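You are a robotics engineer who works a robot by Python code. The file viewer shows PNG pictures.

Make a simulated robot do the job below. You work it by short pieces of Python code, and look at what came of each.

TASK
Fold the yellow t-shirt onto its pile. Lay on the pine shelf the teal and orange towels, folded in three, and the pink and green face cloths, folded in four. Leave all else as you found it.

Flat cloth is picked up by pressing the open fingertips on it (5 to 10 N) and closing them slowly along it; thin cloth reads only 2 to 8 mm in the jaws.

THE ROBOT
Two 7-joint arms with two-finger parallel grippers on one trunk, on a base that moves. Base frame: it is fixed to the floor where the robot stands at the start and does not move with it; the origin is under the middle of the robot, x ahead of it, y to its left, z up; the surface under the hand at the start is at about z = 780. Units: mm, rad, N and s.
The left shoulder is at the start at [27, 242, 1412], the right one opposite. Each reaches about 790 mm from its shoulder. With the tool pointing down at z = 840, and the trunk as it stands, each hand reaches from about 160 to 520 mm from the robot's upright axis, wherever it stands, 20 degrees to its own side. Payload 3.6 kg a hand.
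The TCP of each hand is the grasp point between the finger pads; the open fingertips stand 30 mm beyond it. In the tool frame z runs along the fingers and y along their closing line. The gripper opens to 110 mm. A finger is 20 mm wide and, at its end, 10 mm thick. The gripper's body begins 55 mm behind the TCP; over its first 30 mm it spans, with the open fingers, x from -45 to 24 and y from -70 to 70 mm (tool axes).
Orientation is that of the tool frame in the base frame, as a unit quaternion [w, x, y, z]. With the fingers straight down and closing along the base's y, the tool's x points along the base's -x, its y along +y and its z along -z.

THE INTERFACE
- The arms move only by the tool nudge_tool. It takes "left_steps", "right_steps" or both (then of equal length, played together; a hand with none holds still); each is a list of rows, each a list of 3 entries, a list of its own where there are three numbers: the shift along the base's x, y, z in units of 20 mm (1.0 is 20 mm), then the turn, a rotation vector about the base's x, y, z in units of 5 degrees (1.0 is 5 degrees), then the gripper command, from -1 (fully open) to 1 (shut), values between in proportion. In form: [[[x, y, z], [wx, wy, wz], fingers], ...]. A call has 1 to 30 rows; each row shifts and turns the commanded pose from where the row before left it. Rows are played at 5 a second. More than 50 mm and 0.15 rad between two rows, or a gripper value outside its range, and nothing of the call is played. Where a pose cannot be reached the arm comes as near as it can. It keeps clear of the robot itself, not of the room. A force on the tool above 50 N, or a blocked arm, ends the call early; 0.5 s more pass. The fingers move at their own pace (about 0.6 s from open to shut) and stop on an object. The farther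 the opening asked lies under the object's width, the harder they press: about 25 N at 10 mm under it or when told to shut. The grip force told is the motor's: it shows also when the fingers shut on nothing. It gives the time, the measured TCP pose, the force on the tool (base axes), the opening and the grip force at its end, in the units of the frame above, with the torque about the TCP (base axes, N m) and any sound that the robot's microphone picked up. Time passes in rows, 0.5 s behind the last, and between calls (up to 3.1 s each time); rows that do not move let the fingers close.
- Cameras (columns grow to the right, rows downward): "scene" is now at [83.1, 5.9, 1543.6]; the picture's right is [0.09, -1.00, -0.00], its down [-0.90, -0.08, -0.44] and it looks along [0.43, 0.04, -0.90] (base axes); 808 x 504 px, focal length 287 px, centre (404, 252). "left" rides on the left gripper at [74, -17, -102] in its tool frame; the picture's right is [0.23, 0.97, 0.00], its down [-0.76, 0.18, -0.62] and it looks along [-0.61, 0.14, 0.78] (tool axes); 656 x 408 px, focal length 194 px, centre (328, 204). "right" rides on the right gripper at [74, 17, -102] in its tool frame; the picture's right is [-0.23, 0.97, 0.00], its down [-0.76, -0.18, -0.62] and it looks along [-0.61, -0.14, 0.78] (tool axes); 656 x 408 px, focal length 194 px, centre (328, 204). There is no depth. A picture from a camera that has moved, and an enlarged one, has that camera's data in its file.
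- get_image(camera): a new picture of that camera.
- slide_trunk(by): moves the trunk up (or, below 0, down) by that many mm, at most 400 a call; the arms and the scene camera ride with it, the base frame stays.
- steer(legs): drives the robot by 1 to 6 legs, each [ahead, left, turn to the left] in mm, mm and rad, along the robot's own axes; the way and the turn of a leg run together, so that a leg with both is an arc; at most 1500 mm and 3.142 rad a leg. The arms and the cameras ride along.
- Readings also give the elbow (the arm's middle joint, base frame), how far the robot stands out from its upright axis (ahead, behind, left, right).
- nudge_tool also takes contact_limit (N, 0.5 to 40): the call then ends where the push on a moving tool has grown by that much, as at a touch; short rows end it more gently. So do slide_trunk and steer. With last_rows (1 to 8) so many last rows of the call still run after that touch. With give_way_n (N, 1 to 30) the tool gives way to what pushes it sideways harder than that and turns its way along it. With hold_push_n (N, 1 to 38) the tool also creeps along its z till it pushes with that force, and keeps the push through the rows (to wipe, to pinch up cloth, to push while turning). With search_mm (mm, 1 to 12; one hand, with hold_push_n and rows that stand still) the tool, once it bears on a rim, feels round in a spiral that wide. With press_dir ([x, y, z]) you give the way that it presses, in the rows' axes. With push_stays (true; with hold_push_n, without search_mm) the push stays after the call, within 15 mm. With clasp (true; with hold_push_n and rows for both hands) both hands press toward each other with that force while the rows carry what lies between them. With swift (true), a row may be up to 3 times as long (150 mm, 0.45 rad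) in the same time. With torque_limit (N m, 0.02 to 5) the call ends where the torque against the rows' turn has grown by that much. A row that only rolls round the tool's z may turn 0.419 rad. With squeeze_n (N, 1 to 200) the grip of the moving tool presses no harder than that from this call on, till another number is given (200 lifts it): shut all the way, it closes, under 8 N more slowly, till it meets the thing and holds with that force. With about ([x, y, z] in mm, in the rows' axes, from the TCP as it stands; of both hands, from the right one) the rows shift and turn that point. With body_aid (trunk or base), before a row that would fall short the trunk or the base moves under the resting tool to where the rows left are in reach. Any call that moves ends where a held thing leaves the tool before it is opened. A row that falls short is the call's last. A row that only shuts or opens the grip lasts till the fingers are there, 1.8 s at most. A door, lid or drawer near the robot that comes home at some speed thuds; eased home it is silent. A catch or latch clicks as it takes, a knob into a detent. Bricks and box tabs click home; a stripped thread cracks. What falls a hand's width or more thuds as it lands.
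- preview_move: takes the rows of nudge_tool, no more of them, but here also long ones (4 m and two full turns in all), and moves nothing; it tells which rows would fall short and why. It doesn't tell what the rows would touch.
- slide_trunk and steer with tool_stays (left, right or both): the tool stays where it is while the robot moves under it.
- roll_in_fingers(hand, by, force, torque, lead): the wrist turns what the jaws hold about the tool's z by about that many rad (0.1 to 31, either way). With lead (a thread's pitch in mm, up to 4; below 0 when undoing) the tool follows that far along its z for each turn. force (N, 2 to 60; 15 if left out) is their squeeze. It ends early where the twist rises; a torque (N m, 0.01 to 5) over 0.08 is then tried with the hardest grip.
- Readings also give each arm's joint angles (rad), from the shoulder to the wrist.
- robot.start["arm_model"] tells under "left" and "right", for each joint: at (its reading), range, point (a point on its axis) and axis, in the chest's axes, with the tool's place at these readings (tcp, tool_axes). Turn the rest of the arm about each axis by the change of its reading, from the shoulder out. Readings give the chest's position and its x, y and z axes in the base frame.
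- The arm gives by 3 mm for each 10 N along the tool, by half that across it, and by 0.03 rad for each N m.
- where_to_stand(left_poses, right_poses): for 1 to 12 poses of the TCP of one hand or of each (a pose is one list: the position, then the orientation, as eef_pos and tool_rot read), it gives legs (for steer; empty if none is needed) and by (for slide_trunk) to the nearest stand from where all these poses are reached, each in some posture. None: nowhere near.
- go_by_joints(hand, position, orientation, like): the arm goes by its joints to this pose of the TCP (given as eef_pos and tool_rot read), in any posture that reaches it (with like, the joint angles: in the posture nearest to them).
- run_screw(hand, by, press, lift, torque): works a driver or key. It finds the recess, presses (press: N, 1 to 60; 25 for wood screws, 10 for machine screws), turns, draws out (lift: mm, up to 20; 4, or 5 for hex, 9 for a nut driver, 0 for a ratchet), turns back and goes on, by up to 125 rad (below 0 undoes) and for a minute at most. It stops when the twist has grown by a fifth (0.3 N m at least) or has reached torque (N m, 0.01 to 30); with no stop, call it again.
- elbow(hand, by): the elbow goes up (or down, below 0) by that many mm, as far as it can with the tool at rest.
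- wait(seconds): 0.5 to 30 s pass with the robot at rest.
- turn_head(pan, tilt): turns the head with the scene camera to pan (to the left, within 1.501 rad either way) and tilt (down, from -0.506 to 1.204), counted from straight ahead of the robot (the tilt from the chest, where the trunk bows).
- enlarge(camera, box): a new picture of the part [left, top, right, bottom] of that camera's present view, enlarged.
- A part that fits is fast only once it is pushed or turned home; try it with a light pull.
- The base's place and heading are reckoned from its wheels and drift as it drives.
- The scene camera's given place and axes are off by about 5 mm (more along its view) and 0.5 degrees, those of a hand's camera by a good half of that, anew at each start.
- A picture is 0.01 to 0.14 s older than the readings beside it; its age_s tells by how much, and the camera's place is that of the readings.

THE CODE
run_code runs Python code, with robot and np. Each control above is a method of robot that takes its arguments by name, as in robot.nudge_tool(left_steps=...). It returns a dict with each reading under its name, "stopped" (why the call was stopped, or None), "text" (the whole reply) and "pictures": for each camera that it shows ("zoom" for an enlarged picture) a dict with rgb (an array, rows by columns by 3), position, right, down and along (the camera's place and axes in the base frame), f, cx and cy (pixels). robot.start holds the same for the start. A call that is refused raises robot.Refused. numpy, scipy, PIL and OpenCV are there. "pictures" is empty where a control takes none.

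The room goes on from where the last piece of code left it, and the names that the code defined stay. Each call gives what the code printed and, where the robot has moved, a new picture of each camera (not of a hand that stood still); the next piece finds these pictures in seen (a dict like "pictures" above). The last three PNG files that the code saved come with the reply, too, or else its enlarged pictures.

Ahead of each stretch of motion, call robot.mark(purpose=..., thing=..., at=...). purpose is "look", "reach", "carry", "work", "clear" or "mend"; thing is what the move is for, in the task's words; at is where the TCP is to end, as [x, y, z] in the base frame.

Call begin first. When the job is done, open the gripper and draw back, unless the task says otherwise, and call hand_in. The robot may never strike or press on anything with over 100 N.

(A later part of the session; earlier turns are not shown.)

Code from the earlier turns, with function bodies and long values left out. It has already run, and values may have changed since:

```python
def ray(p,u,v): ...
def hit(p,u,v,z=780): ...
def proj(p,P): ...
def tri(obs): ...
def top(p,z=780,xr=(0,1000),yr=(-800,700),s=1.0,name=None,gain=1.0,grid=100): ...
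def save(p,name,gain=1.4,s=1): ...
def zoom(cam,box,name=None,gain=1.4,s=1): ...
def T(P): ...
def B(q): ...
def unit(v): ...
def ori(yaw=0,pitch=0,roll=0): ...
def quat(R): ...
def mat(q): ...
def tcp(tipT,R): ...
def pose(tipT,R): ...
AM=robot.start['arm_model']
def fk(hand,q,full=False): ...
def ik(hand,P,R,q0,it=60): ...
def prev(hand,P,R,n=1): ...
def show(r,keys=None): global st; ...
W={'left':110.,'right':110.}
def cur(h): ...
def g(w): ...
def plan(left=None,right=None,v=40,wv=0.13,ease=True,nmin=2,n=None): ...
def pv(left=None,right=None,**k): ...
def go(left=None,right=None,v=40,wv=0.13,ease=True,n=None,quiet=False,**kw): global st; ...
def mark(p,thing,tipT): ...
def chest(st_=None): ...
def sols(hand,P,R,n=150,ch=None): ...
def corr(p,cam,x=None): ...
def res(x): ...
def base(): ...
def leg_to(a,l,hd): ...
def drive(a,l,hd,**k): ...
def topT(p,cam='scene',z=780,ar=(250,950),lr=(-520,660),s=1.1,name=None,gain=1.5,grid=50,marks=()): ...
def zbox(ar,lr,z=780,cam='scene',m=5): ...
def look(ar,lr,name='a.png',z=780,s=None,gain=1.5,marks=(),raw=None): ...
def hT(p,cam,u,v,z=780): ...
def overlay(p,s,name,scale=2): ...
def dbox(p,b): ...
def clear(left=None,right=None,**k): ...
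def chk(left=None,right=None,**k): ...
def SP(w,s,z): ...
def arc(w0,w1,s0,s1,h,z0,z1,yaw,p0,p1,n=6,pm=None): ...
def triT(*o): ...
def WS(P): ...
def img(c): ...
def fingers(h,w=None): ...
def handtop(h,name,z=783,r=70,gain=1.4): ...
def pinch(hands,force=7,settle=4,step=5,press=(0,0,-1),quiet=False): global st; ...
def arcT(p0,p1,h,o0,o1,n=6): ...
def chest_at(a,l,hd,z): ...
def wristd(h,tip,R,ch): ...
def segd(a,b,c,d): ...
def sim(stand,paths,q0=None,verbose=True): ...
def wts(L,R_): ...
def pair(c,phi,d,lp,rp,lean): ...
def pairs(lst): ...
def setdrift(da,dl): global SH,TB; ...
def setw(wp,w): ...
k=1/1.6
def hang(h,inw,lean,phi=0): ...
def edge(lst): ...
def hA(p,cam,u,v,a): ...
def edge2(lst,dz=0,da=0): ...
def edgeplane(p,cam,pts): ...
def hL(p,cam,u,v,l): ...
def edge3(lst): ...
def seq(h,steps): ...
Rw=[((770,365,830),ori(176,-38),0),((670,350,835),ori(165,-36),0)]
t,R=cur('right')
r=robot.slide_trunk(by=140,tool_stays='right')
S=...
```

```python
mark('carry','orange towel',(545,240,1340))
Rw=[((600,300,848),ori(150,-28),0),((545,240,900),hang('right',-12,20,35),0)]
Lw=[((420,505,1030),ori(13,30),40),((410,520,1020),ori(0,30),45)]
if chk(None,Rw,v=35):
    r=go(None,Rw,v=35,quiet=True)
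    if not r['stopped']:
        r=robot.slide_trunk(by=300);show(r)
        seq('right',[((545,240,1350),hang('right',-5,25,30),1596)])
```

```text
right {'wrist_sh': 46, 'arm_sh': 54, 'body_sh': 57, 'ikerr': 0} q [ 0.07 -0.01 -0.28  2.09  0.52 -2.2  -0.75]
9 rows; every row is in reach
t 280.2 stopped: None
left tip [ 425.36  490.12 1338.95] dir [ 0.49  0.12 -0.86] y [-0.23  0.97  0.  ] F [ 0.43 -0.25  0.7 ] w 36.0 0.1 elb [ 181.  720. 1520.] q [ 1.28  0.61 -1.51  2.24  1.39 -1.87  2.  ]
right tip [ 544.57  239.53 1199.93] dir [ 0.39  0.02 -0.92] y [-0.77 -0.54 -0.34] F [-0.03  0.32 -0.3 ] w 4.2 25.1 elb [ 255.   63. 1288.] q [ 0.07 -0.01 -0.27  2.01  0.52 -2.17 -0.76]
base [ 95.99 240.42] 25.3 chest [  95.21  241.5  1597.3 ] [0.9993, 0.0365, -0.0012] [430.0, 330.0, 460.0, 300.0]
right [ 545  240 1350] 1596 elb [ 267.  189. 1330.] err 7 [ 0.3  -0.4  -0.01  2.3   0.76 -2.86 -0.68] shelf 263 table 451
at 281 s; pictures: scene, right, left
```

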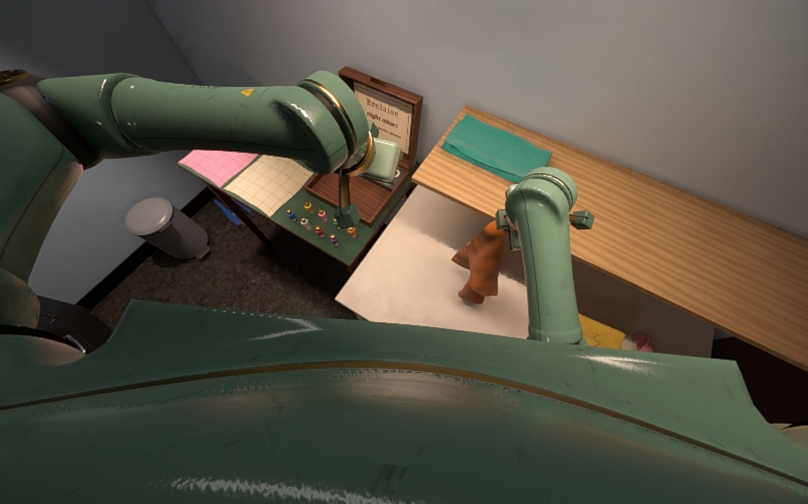

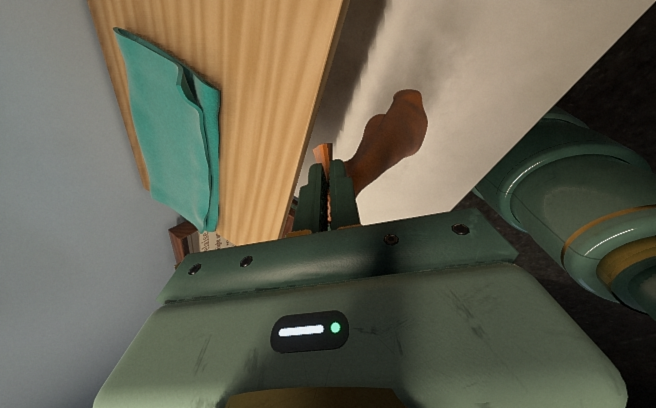

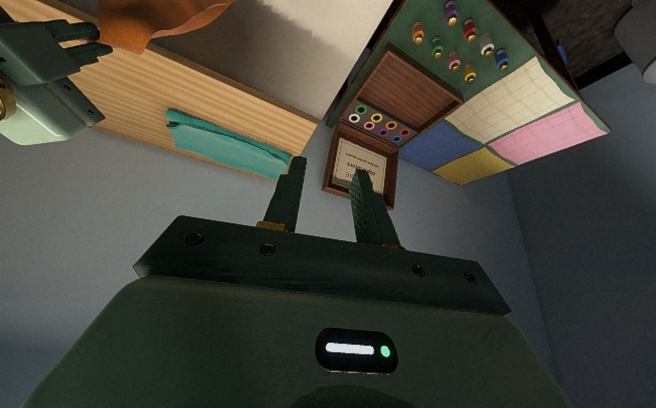

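```python
pa=zoom('scene',(430,200,550,320),'s1.png',1.6,1.3)
pb=zoom('left',(60,0,280,110),'s2.png',2.0,1.3)
print(pa['rgb'].shape,pb['rgb'].shape)
```

```text
(504, 808, 3) (408, 656, 3)
at 286 s; pictures: s1.png, s2.png
```

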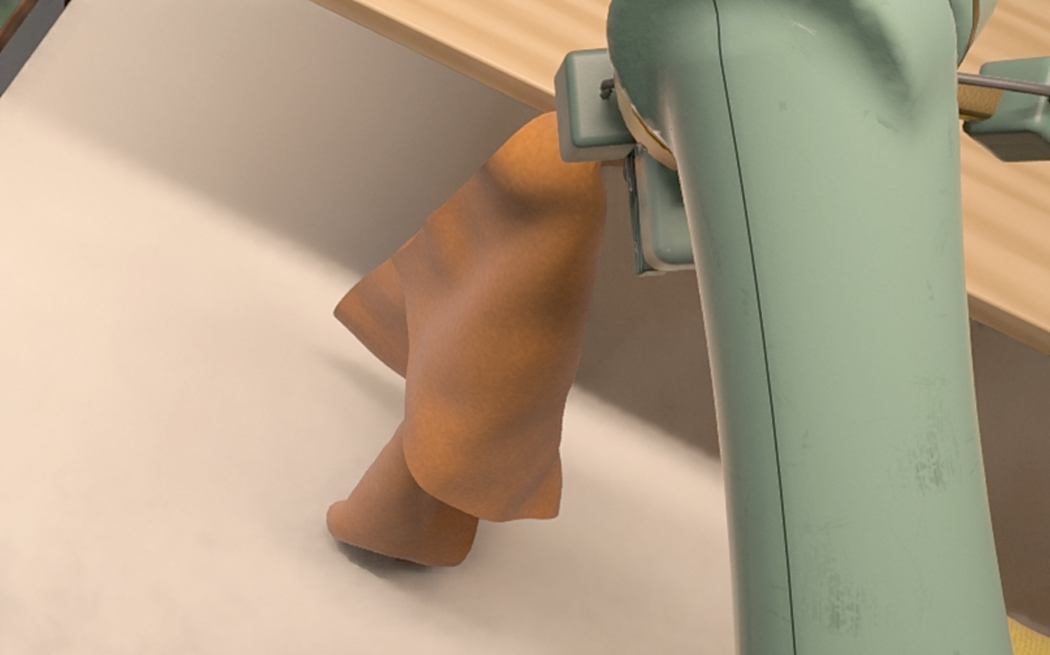

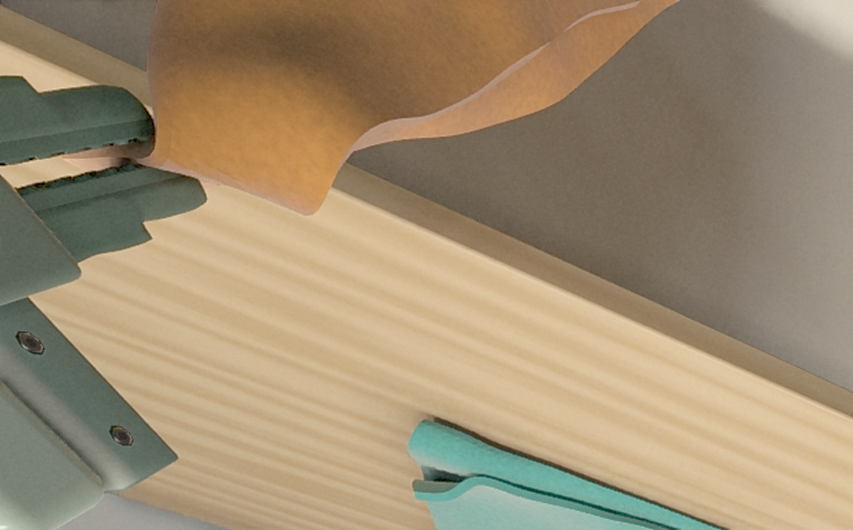

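```python
def rel(p,stand):
    """point given in the table frame for a future stand (a,l,hd) -> table frame now, riding with the base"""
    b,hd=base();d=np.array(p[:2],float)-np.array(stand[:2],float);th=np.radians(hd-stand[2])
    return np.r_[b+np.array([[np.cos(th),-np.sin(th)],[np.sin(th),np.cos(th)]])@d,p[2]]
FS=(143,80,0);hd=base()[1]
pr=rel((660,-25,1605),FS);pl=rel((600,215,1400),FS);print(pr,pl)
Rw=[((552,240,1320),hang('right',-8,32,32),0),((572,290,1470),hang('right',-3,48,28),0),(pr,hang('right',0,58,hd),0)]
Lw=[((430,520,1350),ori(-10,35),45),((455,555,1380),hang('left',45,20,hd+15),55),(pl,hang('left',70,15,hd+15),60)]
chk(Lw,Rw,v=40)
seq('right',[(w[0],w[1],1597) for w in Rw]);seq('left',[(w[0],w[1],1597) for w in Lw])
print(AM['right']['range'])
```

```text
[ 608.17  366.87 1605.  ] [ 451.19  558.08 1400.  ]
left {'ikerr': 0} q [ 0.87  1.09 -1.11  1.91  2.36 -0.61 -1.2 ]
right {'ikerr': -2} q [ 0.89 -0.4  -0.21  2.05  0.61 -2.59 -0.53]
15 rows; right hand would fall short: row 11, 12 (row 11: the arm would meet the robot's body; short by 15.0 mm and 0.017 rad; another posture of the arm reaches the last pose; with body_aid the robot looks for a place from which the rows are in reach)
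right [ 552  240 1320] 1597 elb [ 257.  115. 1298.] err 0 [ 0.14 -0.18 -0.15  2.32  0.61 -2.43 -0.77] shelf 260 table 450
right [ 572  290 1470] 1597 elb [ 302.  210. 1354.] err 0 [ 0.46 -0.4  -0.16  2.37  0.58 -2.61 -0.73] shelf 312 table 464
right [ 608.17  366.87 1605.  ] 1597 elb [ 382.  248. 1440.] err 0 [ 0.9  -0.4  -0.21  2.06  0.62 -2.61 -0.5 ] shelf 306 table 525
left [ 430  520 1350] 1597 elb [ 110.  755. 1519.] err 0 [ 1.2   0.86 -1.4   2.26  1.28 -1.42  1.23] shelf 432 table 693
left [ 455  555 1380] 1597 elb [  57.  772. 1536.] err 0 [ 1.2   1.05 -1.36  2.08  1.52 -0.83 -0.2 ] shelf 440 table 713
left [ 451.19  558.08 1400.  ] 1597 elb [  21.  765. 1498.] err 0 [ 0.87  1.09 -1.09  1.91  2.36 -0.61 -1.19] shelf 430 table 714
[[-1.15192, 2.96706], [-0.40143, 2.56563], [-2.56563, 2.56563], [0.03491, 2.51327], [-2.86234, 2.86234], [-2.86234, 2.86234], [-3.00197, 3.00197]]
at 286 s; pictures: scene
```

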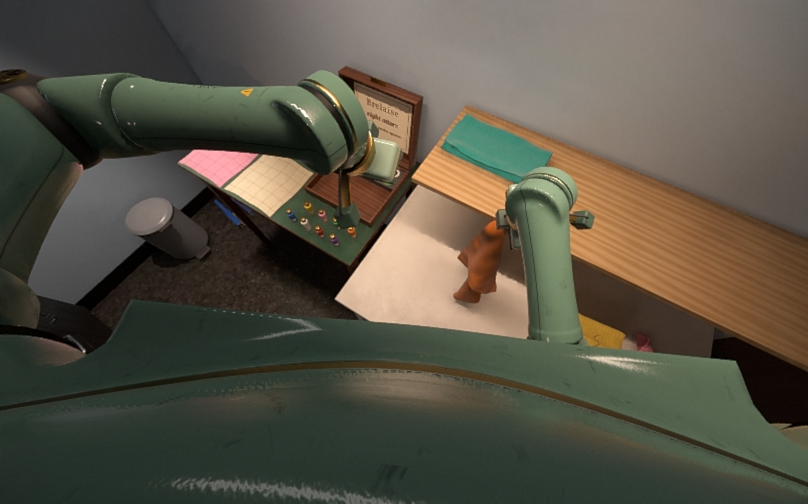

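```python
mark('carry','orange towel',pr)
r=robot.elbow(hand='right',by=130);show(r)
chk(Lw,Rw,v=40)
seq('right',[(w[0],w[1],1597) for w in Rw])
```

```text
t 287.3 stopped: None
left tip [ 425.17  490.04 1339.85] dir [ 0.49  0.12 -0.86] y [-0.23  0.97  0.  ] F [ 0.3 -0.2  0.6] w 36.0 0.1 elb [ 181.  720. 1520.] q [ 1.28  0.61 -1.51  2.24  1.4  -1.88  2.  ]
right tip [ 544.84  239.65 1199.82] dir [ 0.39  0.02 -0.92] y [-0.77 -0.54 -0.34] F [-0.13  0.05 -0.5 ] w 4.2 24.5 elb [ 454.  -54. 1413.] q [ 0.74  0.69 -1.25  2.01  1.14 -1.96  0.12]
base [ 95.99 240.42] 25.3 chest [  95.61  241.56 1596.9 ] [0.9993, 0.0364, -0.0015] [430.0, 330.0, 460.0, 490.0]
left {'ikerr': 0} q [ 0.87  1.09 -1.11  1.91  2.36 -0.61 -1.19]
right {'ikerr': 0} q [ 1.42  0.43 -0.97  2.05  1.52 -2.4   0.45]
15 rows; every row is in reach
right [ 552  240 1320] 1597 elb [ 475.  -78. 1452.] err 0 [ 0.86  0.81 -1.14  2.32  1.29 -2.13  0.33] shelf 262 table 579
right [ 572  290 1470] 1597 elb [ 513.  -28. 1506.] err 0 [ 1.16  0.69 -1.04  2.37  1.51 -2.36  0.56] shelf 291 table 619
right [ 608.17  366.87 1605.  ] 1597 elb [ 530.   57. 1571.] err 0 [ 1.43  0.44 -0.97  2.06  1.53 -2.41  0.47] shelf 337 table 677
at 288 s; pictures: scene
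```

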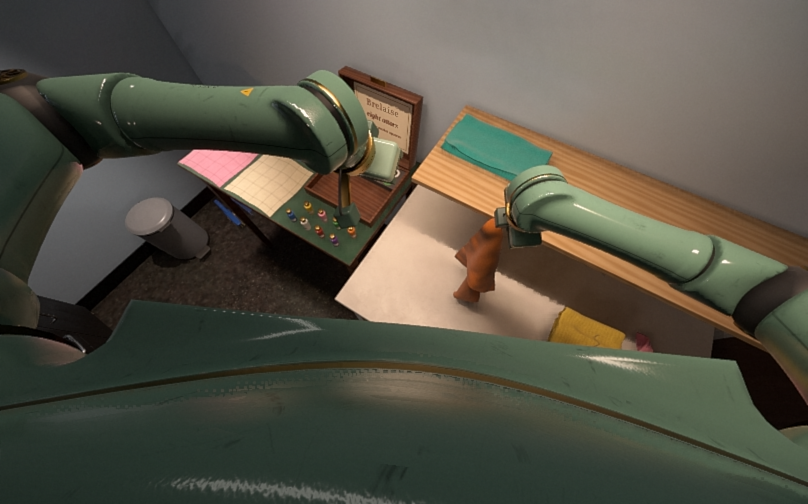

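```python
mark('carry','orange towel',(660,-25,1605))
r=go(Lw,Rw,v=35,quiet=True)
if not r['stopped']:
    r=drive(*FS)
```

```text
t 297.9 stopped: stopped in leg 1: the robot was blocked (the scanner: something stands in the base's way); the commanded pose is now the measured one
left tip [ 540.86  400.97 1399.52] dir [ 0.52 -0.79 -0.33] y [0.85 0.46 0.26] F [ 0.58 -0.08  0.8 ] w 60.1 0.0 elb [ 163.  695. 1495.] q [ 0.84  1.09 -1.06  1.92  2.33 -0.62 -1.17]
right tip [ 654.41  180.72 1605.75] dir [ 0.83  0.19 -0.53] y [-0.51 -0.12 -0.85] F [-0.3  0.2 -0.3] w 4.2 24.8 elb [ 509. -108. 1574.] q [ 1.44  0.44 -0.98  2.05  1.52 -2.38  0.45]
base [123.88 165.24] 12.7 chest [ 126.53  167.45 1595.6 ] [0.9841, -0.1775, -0.0013] [530.0, 330.0, 580.0, 420.0]
   stops so far : 1
   stopped in leg 1 : the robot was blocked (the scanner: something stands in the base's way); the commanded pose is now the measured one
at 298 s; pictures: scene, right, left
```

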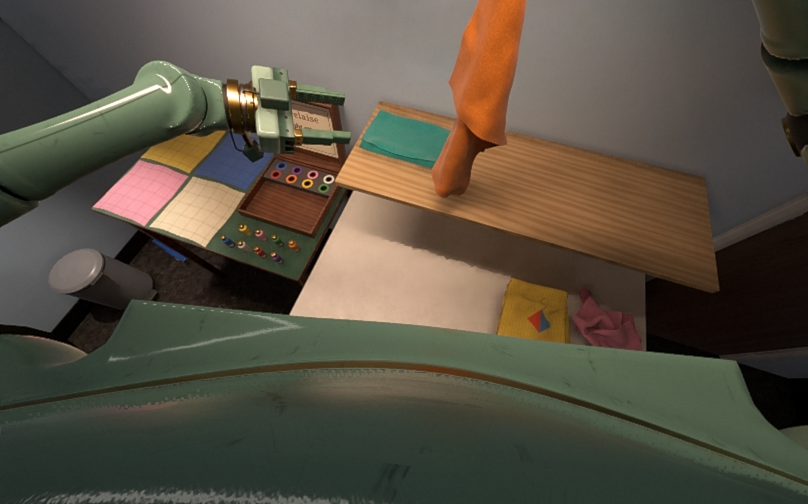

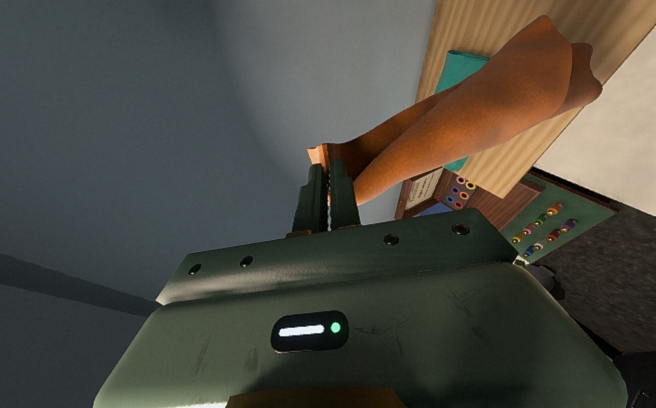

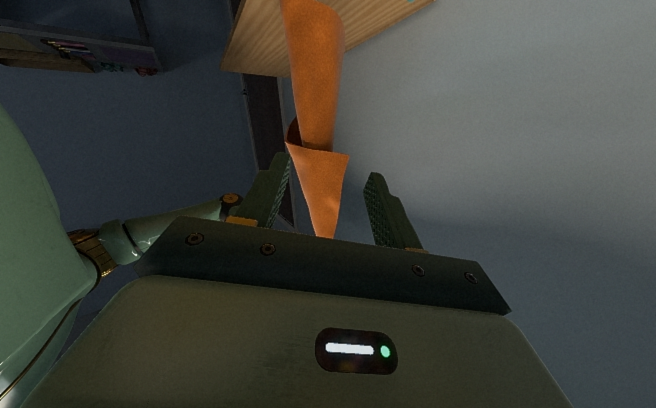

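```python
pa=zoom('scene',(400,0,560,200),'s1.png',1.3,1.6)
pb=zoom('left',(250,90,400,250),'s2.png',1.6,1.6)
ps=img('scene')
for n,(u,v) in dict(shelf_FL=(336,180),shelf_FR=(719,290),shelf_BL=(379,102),shelf_BR=(705,177)).items(): print(n,hT(ps,'scene',u,v,1128))
```

```text
shelf_FL [ 605.2   515.85 1128.  ]
shelf_FR [ 593.45 -395.   1128.  ]
shelf_BL [ 922.02  515.   1128.  ]
shelf_BR [ 920.76 -399.78 1128.  ]
at 298 s; pictures: s1.png, s2.png
```

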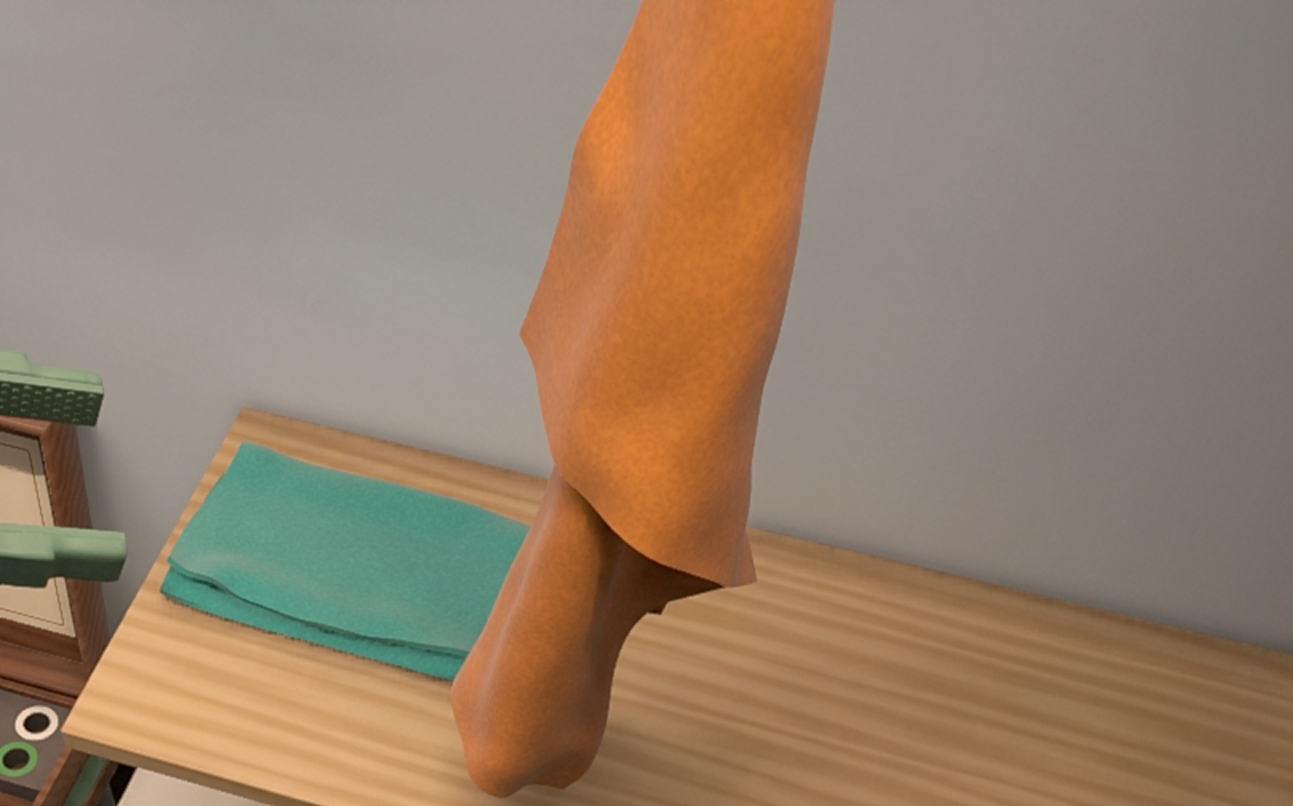

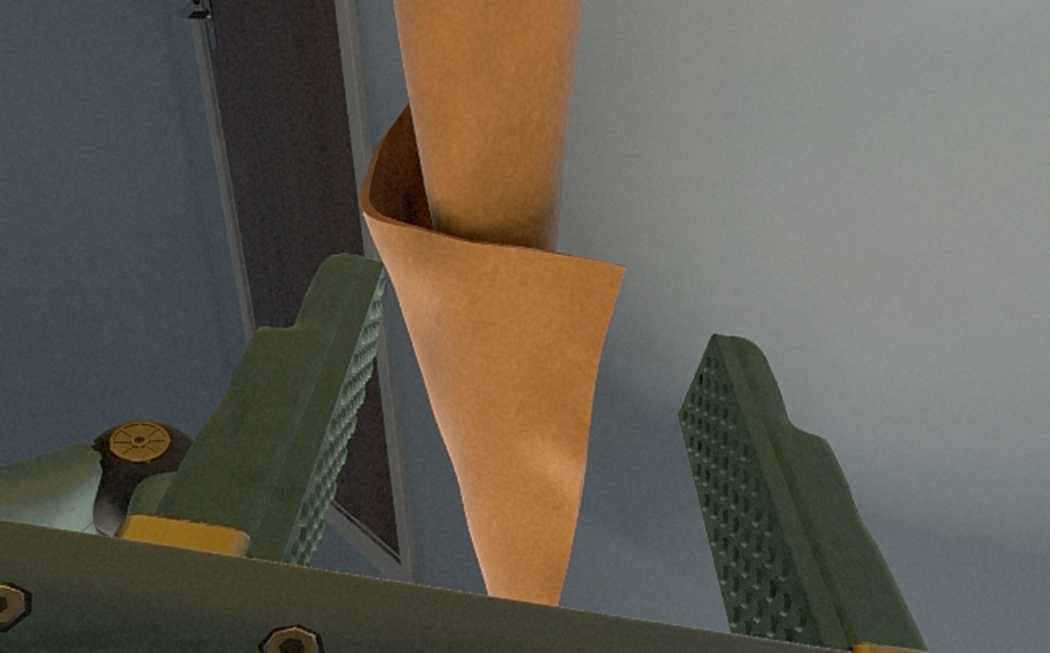

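```python
print(triT(('scene',pa,520*k,334*k),('left',pb,626*k,267*k)))
print(triT(('scene',pa,560*k,472*k),('left',pb,364*k,212*k)))
def epi(pa_,ca,ua,va,pb_,cb,curve):
    """best match of point (ua,va) in a with polyline in b"""
    best=None
    curve=np.array(curve,float)
    for i in range(len(curve)-1):
        for f in np.linspace(0,1,30):
            q=curve[i]+(curve[i+1]-curve[i])*f
            X,e=triT((ca,pa_,ua*k,va*k),(cb,pb_,q[0]*k,q[1]*k))
            if best is None or np.sum(e)<best[0]:best=(np.sum(e),X,q)
    return best
longb=[(626,267),(555,253),(490,243),(435,232),(385,222),(364,210),(372,165),(408,108)]
for u,v in[(535,365),(545,420),(553,455),(575,490),(610,525)]:print('long',epi(pa,'scene',u,v,pb,'left',longb))
shortb=[(626,267),(603,345),(590,420),(578,510),(558,605)]
for u,v in[(540,290),(560,225),(572,160),(590,115),(625,40)]:print('short',epi(pa,'scene',u,v,pb,'left',shortb))
print(cur('left')[0],cur('right')[0])
```

```text
(array([ 669.51,  268.62, 1404.89]), array([0.9, 0.9]))
(array([ 586.73,  228.64, 1390.92]), array([14.7, 14.7]))
long (np.float64(0.2), array([ 655.95,  257.86, 1401.43]), array([581.93, 258.31]))
long (np.float64(0.2), array([ 631.44,  246.36, 1395.69]), array([514.66, 246.79]))
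long (np.float64(0.0), array([ 616.83,  238.68, 1392.05]), array([472.93, 239.59]))
long (np.float64(0.0), array([ 604.51,  225.68, 1388.2 ]), array([429.83, 230.97]))
long (np.float64(0.0), array([ 593.9 ,  207.79, 1384.47]), array([386.72, 222.34]))
short (np.float64(0.2), array([ 667.38,  262.41, 1425.39]), array([611.72, 315.41]))
short (np.float64(0.4), array([ 662.67,  257.77, 1453.87]), array([596.72, 381.21]))
short (np.float64(0.4), array([ 657.94,  256.58, 1479.22]), array([587.52, 438.62]))
short (np.float64(0.0), array([ 657.71,  252.97, 1494.52]), array([583.38, 469.66]))
short (np.float64(0.0), array([ 659.14,  245.87, 1516.93]), array([578., 510.]))
[ 540.86  400.97 1399.52] [ 654.41  180.72 1605.75]
at 298 s; pictures: none, as the robot has not moved
```

```python
mark('carry','orange towel',(660,-21,1605))
r=robot.steer(legs=[leg_to(114,92,0),[26,-12,0]]);show(r)
t=cur('right')[0]
Rw=[((668,-24,1605),hang('right',0,58,62),0)]
Lw=[((612,160,1408),hang('left',92,0,0),46)]
mark('reach','orange towel',(612,20,1420))
if not r['stopped'] and chk(Lw,Rw,v=30,wv=0.1):
    r=go(Lw,Rw,v=30,wv=0.1)
```

```text
t 301.8 stopped: stopped in leg 2: the robot was blocked (the scanner: something stands in the base's way); the commanded pose is now the measured one
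left tip [ 577.31  229.19 1399.61] dir [ 0.34 -0.88 -0.33] y [0.93 0.26 0.26] F [ 0.52 -0.21  0.8 ] w 60.1 0.0 elb [ 274.  599. 1495.] q [ 0.84  1.09 -1.06  1.92  2.33 -0.62 -1.17]
right tip [ 639.53  -10.42 1605.95] dir [ 0.85  0.01 -0.53] y [-0.53 -0.   -0.85] F [-0.22  0.01 -0.2 ] w 4.2 24.5 elb [ 434. -260. 1574.] q [ 1.44  0.44 -0.98  2.05  1.52 -2.38  0.45]
base [121.09  94.53] 0.2 chest [ 121.91   92.6  1595.7 ] [0.9209, -0.3897, -0.0013] [530.0, 320.0, 580.0, 420.0]
   stops so far : 2
   stopped in leg 2 : the robot was blocked (the scanner: something stands in the base's way); the commanded pose is now the measured one
at 302 s; pictures: scene, right, left
```

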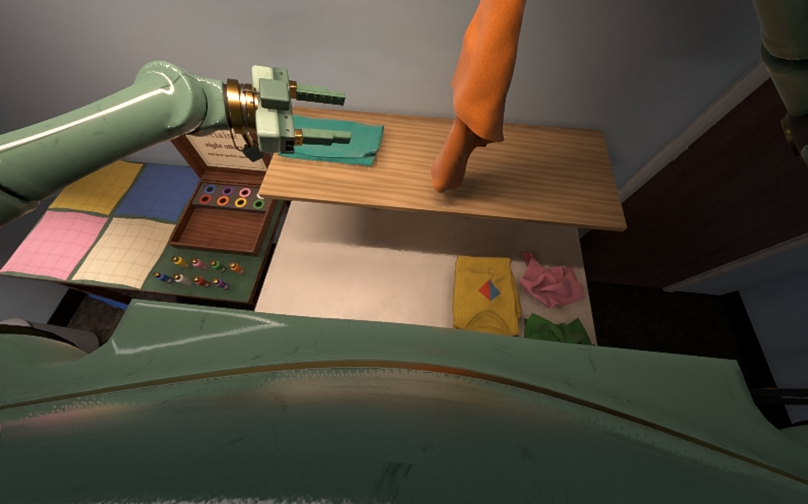

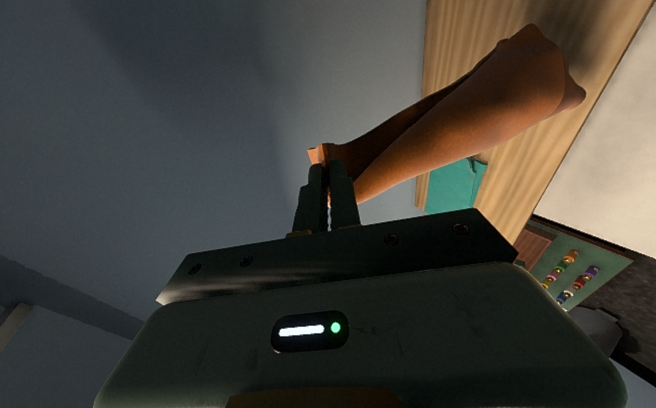

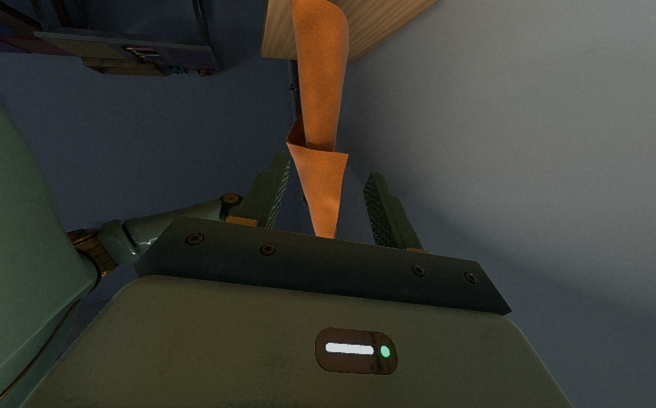

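```python
Rw=[((662,-16,1605),hang('right',0,58,62),0)]
Lw=[((605,160,1408),hang('left',92,0,0),46)]
mark('reach','orange towel',(605,25,1420))
if chk(Lw,Rw,v=30,wv=0.1):
    r=go(Lw,Rw,v=30,wv=0.1)
```

```text
left {'ikerr': 0} q [ 0.76  0.61 -0.84  1.35  2.86 -1.28 -1.22]
right {'ikerr': 0} q [ 1.18  0.53 -0.49  1.64  1.97 -1.72 -1.28]
13 rows; every row is in reach
t 306.7 stopped: None
left tip [ 604.62  159.47 1408.07] dir [-0.   -1.    0.04] y [ 1. -0.  0.] F [0.54 0.01 0.8 ] w 47.1 0.0 elb [ 334.  482. 1397.] q [ 0.69  0.55 -0.7   1.35  2.76 -1.35 -1.12]
right tip [ 662.47  -16.43 1604.34] dir [ 0.4   0.75 -0.53] y [-0.25 -0.47 -0.85] F [-0.16 -0.39  0.6 ] w 4.2 24.9 elb [ 406. -295. 1514.] q [ 1.18  0.53 -0.49  1.64  1.97 -1.73 -1.28]
base [121.09  94.53] 0.2 chest [ 122.2    92.17 1594.7 ] [0.9209, -0.3897, -0.0015] [570.0, 320.0, 470.0, 460.0]
   left joints allow a turn about the tool's z of : [2.967, -4.189]
   right joints allow a turn about the tool's z of : [4.538, -1.92]
   stops so far : 2
at 307 s; pictures: scene, right, left
```

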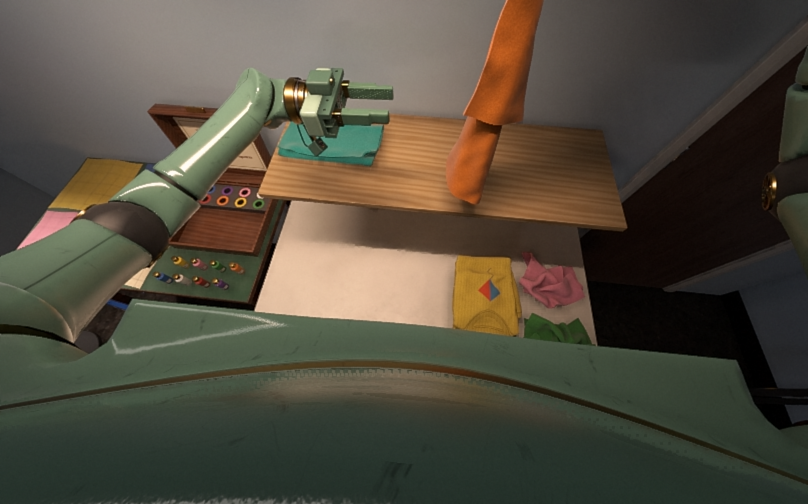

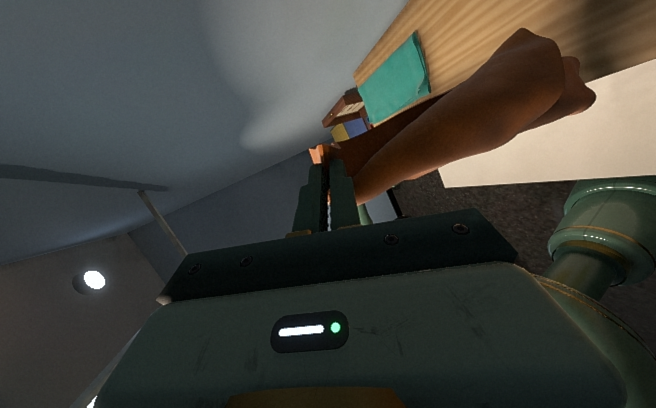

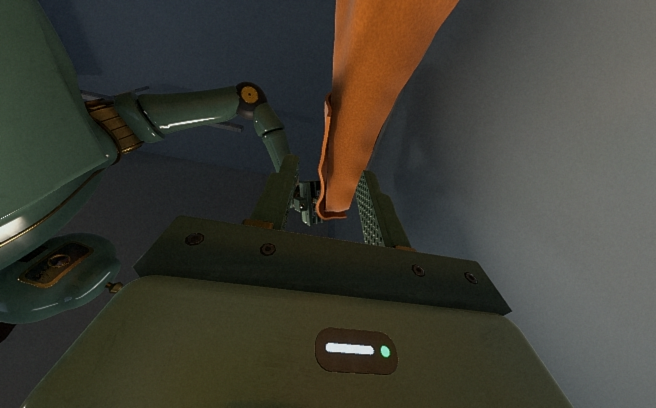

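```python
pa=zoom('scene',(420,0,560,160),'s1.png',1.3,1.6)
pb=zoom('left',(270,70,400,230),'s2.png',1.6,1.6)
```

```text
at 310 s; pictures: s1.png, s2.png
```

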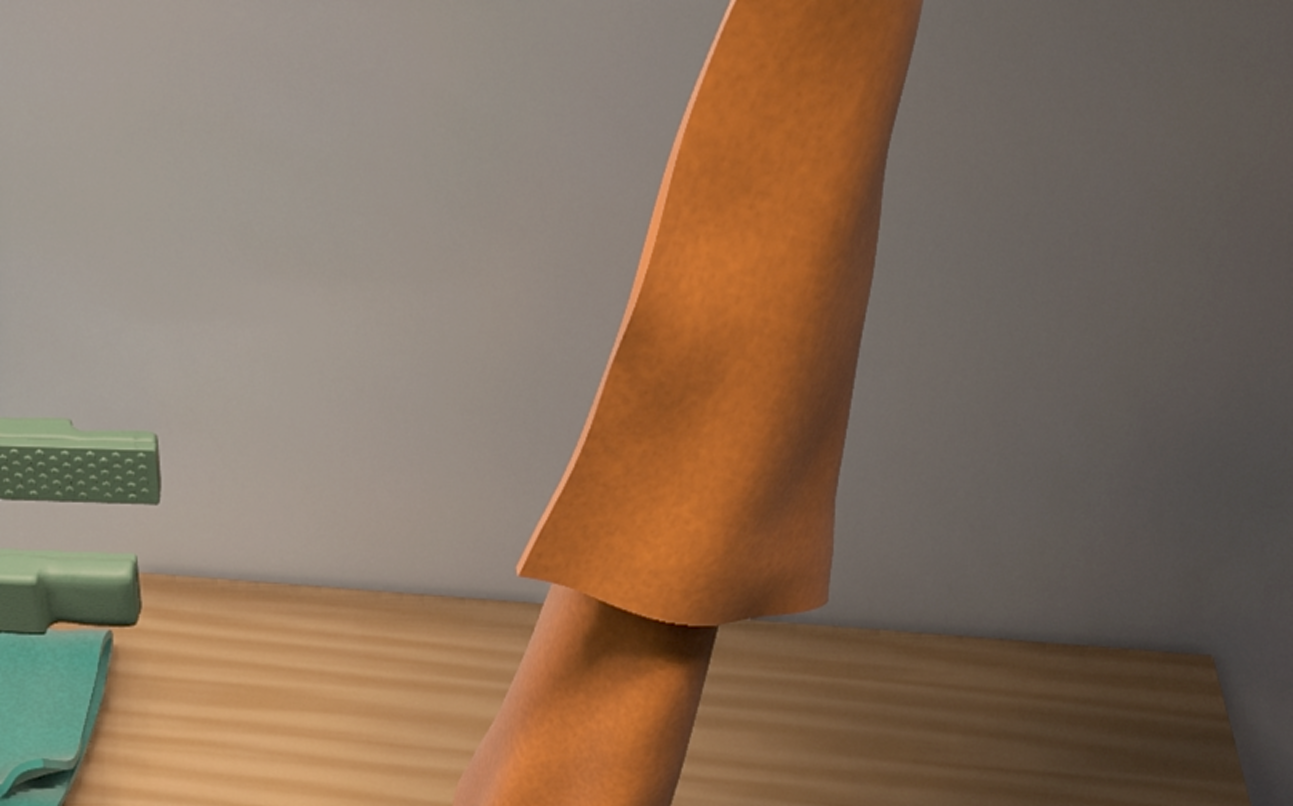

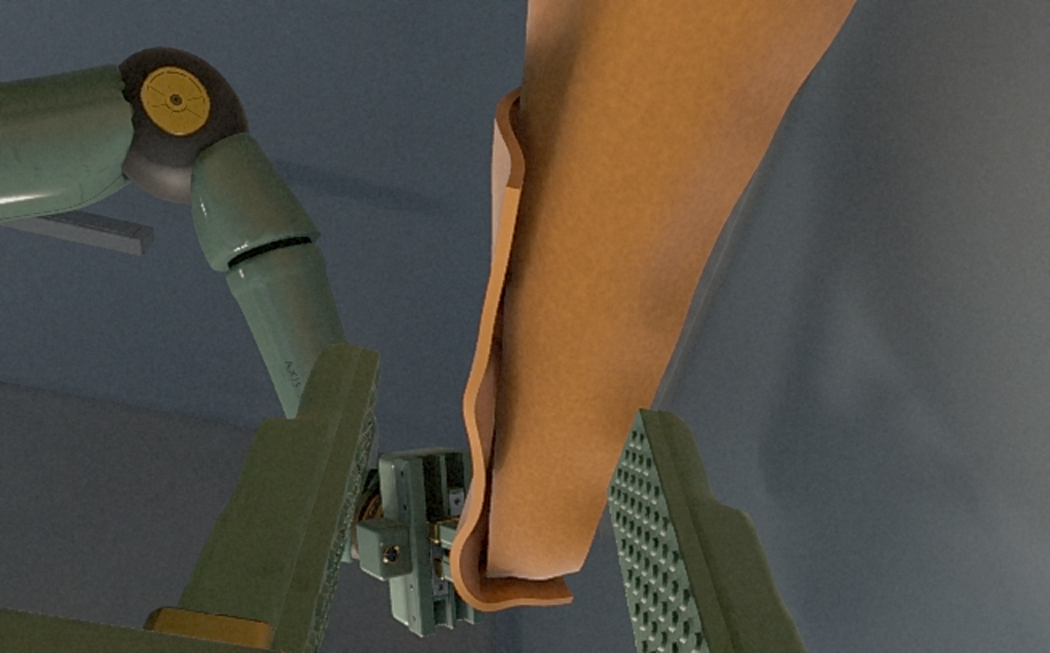

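```python
C,e=triT(('scene',pa,520*k,572*k),('left',pb,513*k,187*k));print(C,e)
shortb=[(513,187),(503,245),(490,305),(478,365),(468,408),(478,455),(478,490),(462,530),(458,570)]
for u,v in[(550,512),(585,440),(610,365),(640,285),(665,190),(700,75)]:print('short',epi(pa,'scene',u,v,pb,'left',shortb))
longb=[(513,187),(517,160),(510,135),(503,112),(515,92)]
for u,v in[(560,585),(600,598),(640,617),(690,626),(760,618),(828,600)]:print('long',epi(pa,'scene',u,v,pb,'left',longb))
def ray(p,cam,u,v):
    q=corr(p,cam);d=np.array(q['along'])+(u-q['cx'])/q['f']*np.array(q['right'])+(v-q['cy'])/q['f']*np.array(q['down']);return T(np.array(q['position'])),T(d/np.linalg.norm(d))
def atc(p,cam,u,v,ax,val):
    o,d=ray(p,cam,u,v);return o+d*(val-o[ax])/d[ax]
for u,v in[(552,588),(500,700),(460,790)]:print('cone left',atc(pa,'scene',u*k,v*k,0,650))
for u,v in[(523,100),(515,250),(500,360),(790,105),(700,280)]:print('cone near/far',atc(pb,'left',u*k,v*k,1,10))
```

```text
[ 608.48   41.85 1398.5 ] [1.2 1.2]
short (np.float64(0.0), array([ 610.74,   36.  , 1417.4 ]), array([503.69, 241.  ]))
short (np.float64(0.2), array([ 611.8 ,   30.44, 1440.67]), array([490.45, 302.93]))
short (np.float64(0.0), array([ 612.72,   28.46, 1462.78]), array([479.24, 358.79]))
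short (np.float64(0.0), array([ 613.22,   25.7 , 1484.48]), array([468.34, 406.52]))
short (np.float64(0.2), array([ 620.8 ,   24.18, 1503.94]), array([476.97, 450.14]))
short (np.float64(0.2), array([ 625.63,   21.84, 1527.18]), array([476.34, 494.14]))
long (np.float64(0.0), array([ 608.32,   27.72, 1393.3 ]), array([514.59, 151.38]))
long (np.float64(0.0), array([ 606.1 ,   14.3 , 1391.32]), array([509.03, 131.83]))
long (np.float64(0.0), array([ 604.69,    0.03, 1386.26]), array([508.38, 103.03]))
long (np.float64(2.6), array([ 606.05,  -16.83, 1384.68]), array([515.,  92.]))
long (np.float64(2.6), array([ 607.13,  -38.38, 1388.75]), array([514.59,  92.69]))
long (np.float64(0.0), array([ 608.69,  -58.28, 1394.36]), array([512.93,  95.45]))
cone left [ 650.     23.08 1358.53]
cone left [ 650.     32.47 1306.19]
cone left [ 650.     40.63 1256.7 ]
cone near/far [ 608.45   10.   1382.49]
cone near/far [ 617.48   10.   1428.38]
cone near/far [ 622.22   10.   1470.7 ]
cone near/far [ 690.16   10.   1364.44]
cone near/far [ 684.76   10.   1423.27]
at 310 s; pictures: none, as the robot has not moved
```

```python
mark('reach','orange towel',(609,8,1406))
Lw=[((608,70,1401),hang('left',95,0,0),23),((609,8,1406),hang('left',96,0,0),23)]
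if chk(Lw,None,v=30): r=go(Lw,None,v=28)
pa=zoom('scene',(420,30,560,160),'s1.png',1.3,1.3)
pb=zoom('left',(270,70,400,230),'s2.png',1.6,1.3)
```

```text
left {'ikerr': 0} q [ 0.73  0.22 -0.79  1.23  2.56 -1.11 -1.23]
7 rows; every row is in reach
t 311.8 stopped: None
left tip [ 609.61    7.81 1406.1 ] dir [ 0.   -0.99  0.1 ] y [ 1.  0. -0.] F [ 0.71 -0.13  0.9 ] w 23.0 0.0 elb [ 354.  364. 1369.] q [ 0.68  0.15 -0.65  1.23  2.43 -1.2  -1.14]
right tip [ 662.43  -16.72 1604.65] dir [ 0.4   0.75 -0.53] y [-0.25 -0.47 -0.85] F [-0.15 -0.17  0.4 ] w 4.2 24.9 elb [ 406. -295. 1514.] q [ 1.18  0.53 -0.49  1.65  1.97 -1.72 -1.28]
base [121.09  94.53] 0.2 chest [ 121.92   92.06 1596.  ] [0.9209, -0.3897, -0.0014] [570.0, 320.0, 350.0, 460.0]
   left joints allow a turn about the tool's z of : [2.094, -4.363]
   stops so far : 2
at 314 s; pictures: scene, left, s1.png, s2.png
```

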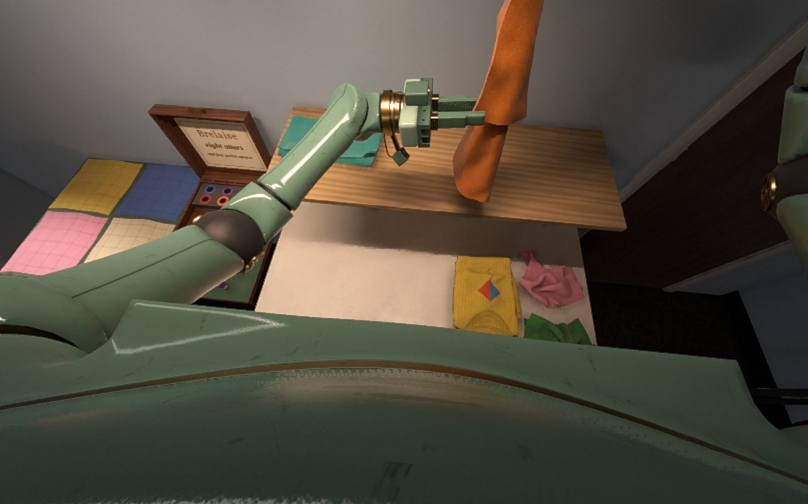

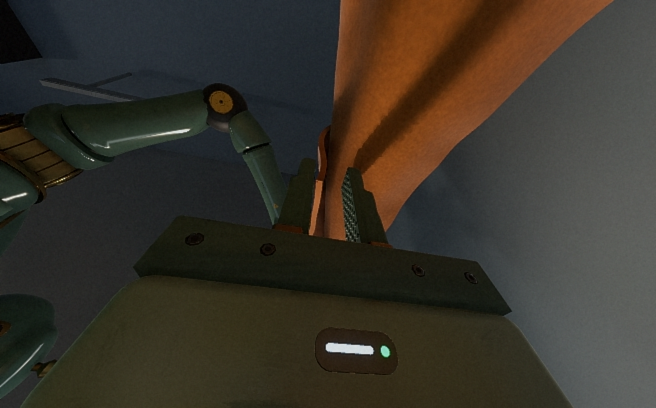

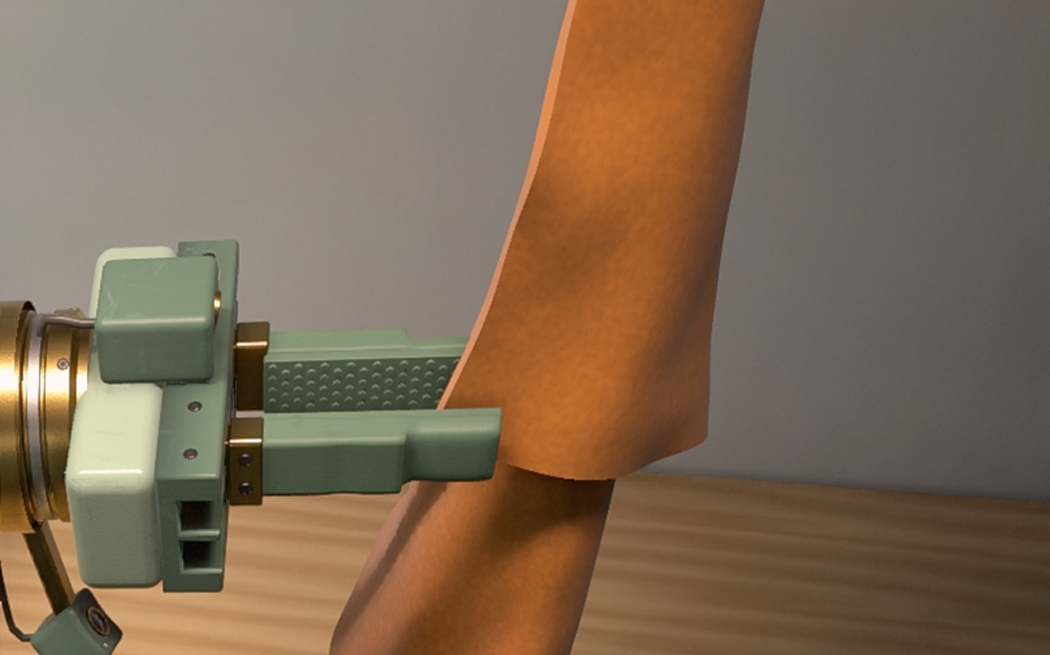

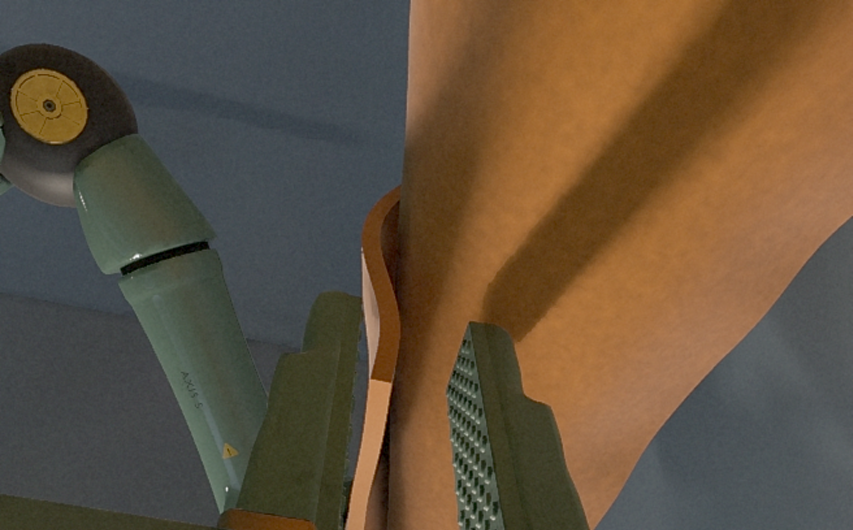

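```python
print(cur('left')[0], W)
r=go([((607,4,1408),hang('left',96,0,0),13),((607,2,1408),hang('left',96,0,0),0)],None,n=3,quiet=True,squeeze_n=200)
r=robot.nudge_tool(left_steps=[[[0,0,0],[0,0,0],1]]);show(r)
pa=zoom('scene',(420,30,560,160),'s1.png',1.3,1.3)
pb=zoom('left',(270,110,400,230),'s2.png',1.6,1.3)
```

```text
[ 609.61    7.81 1406.1 ] {'left': np.float64(23.0), 'right': np.float64(0.0)}
t 316.7 stopped: None
left tip [ 606.96    2.48 1407.71] dir [ 0.   -0.99  0.11] y [1. 0. 0.] F [0.85 0.04 0.6 ] w 3.0 25.3 elb [ 353.  361. 1367.] q [ 0.67  0.14 -0.65  1.23  2.42 -1.18 -1.14]
right tip [ 662.48  -16.59 1604.65] dir [ 0.4   0.75 -0.53] y [-0.25 -0.47 -0.85] F [-0.15 -0.17  0.4 ] w 4.2 25.0 elb [ 406. -295. 1514.] q [ 1.18  0.53 -0.49  1.65  1.97 -1.72 -1.28]
base [121.09  94.53] 0.2 chest [ 121.98   92.19 1596.  ] [0.9209, -0.3897, -0.0014] [570.0, 320.0, 340.0, 460.0]
   left_mean force : [0.74, -0.27, 0.74]
   right_mean force : [-0.25, -0.16, 0.34]
   left joints allow a turn about the tool's z of : [2.094, -4.363]
   stops so far : 2
at 318 s; pictures: scene, left, s1.png, s2.png
```

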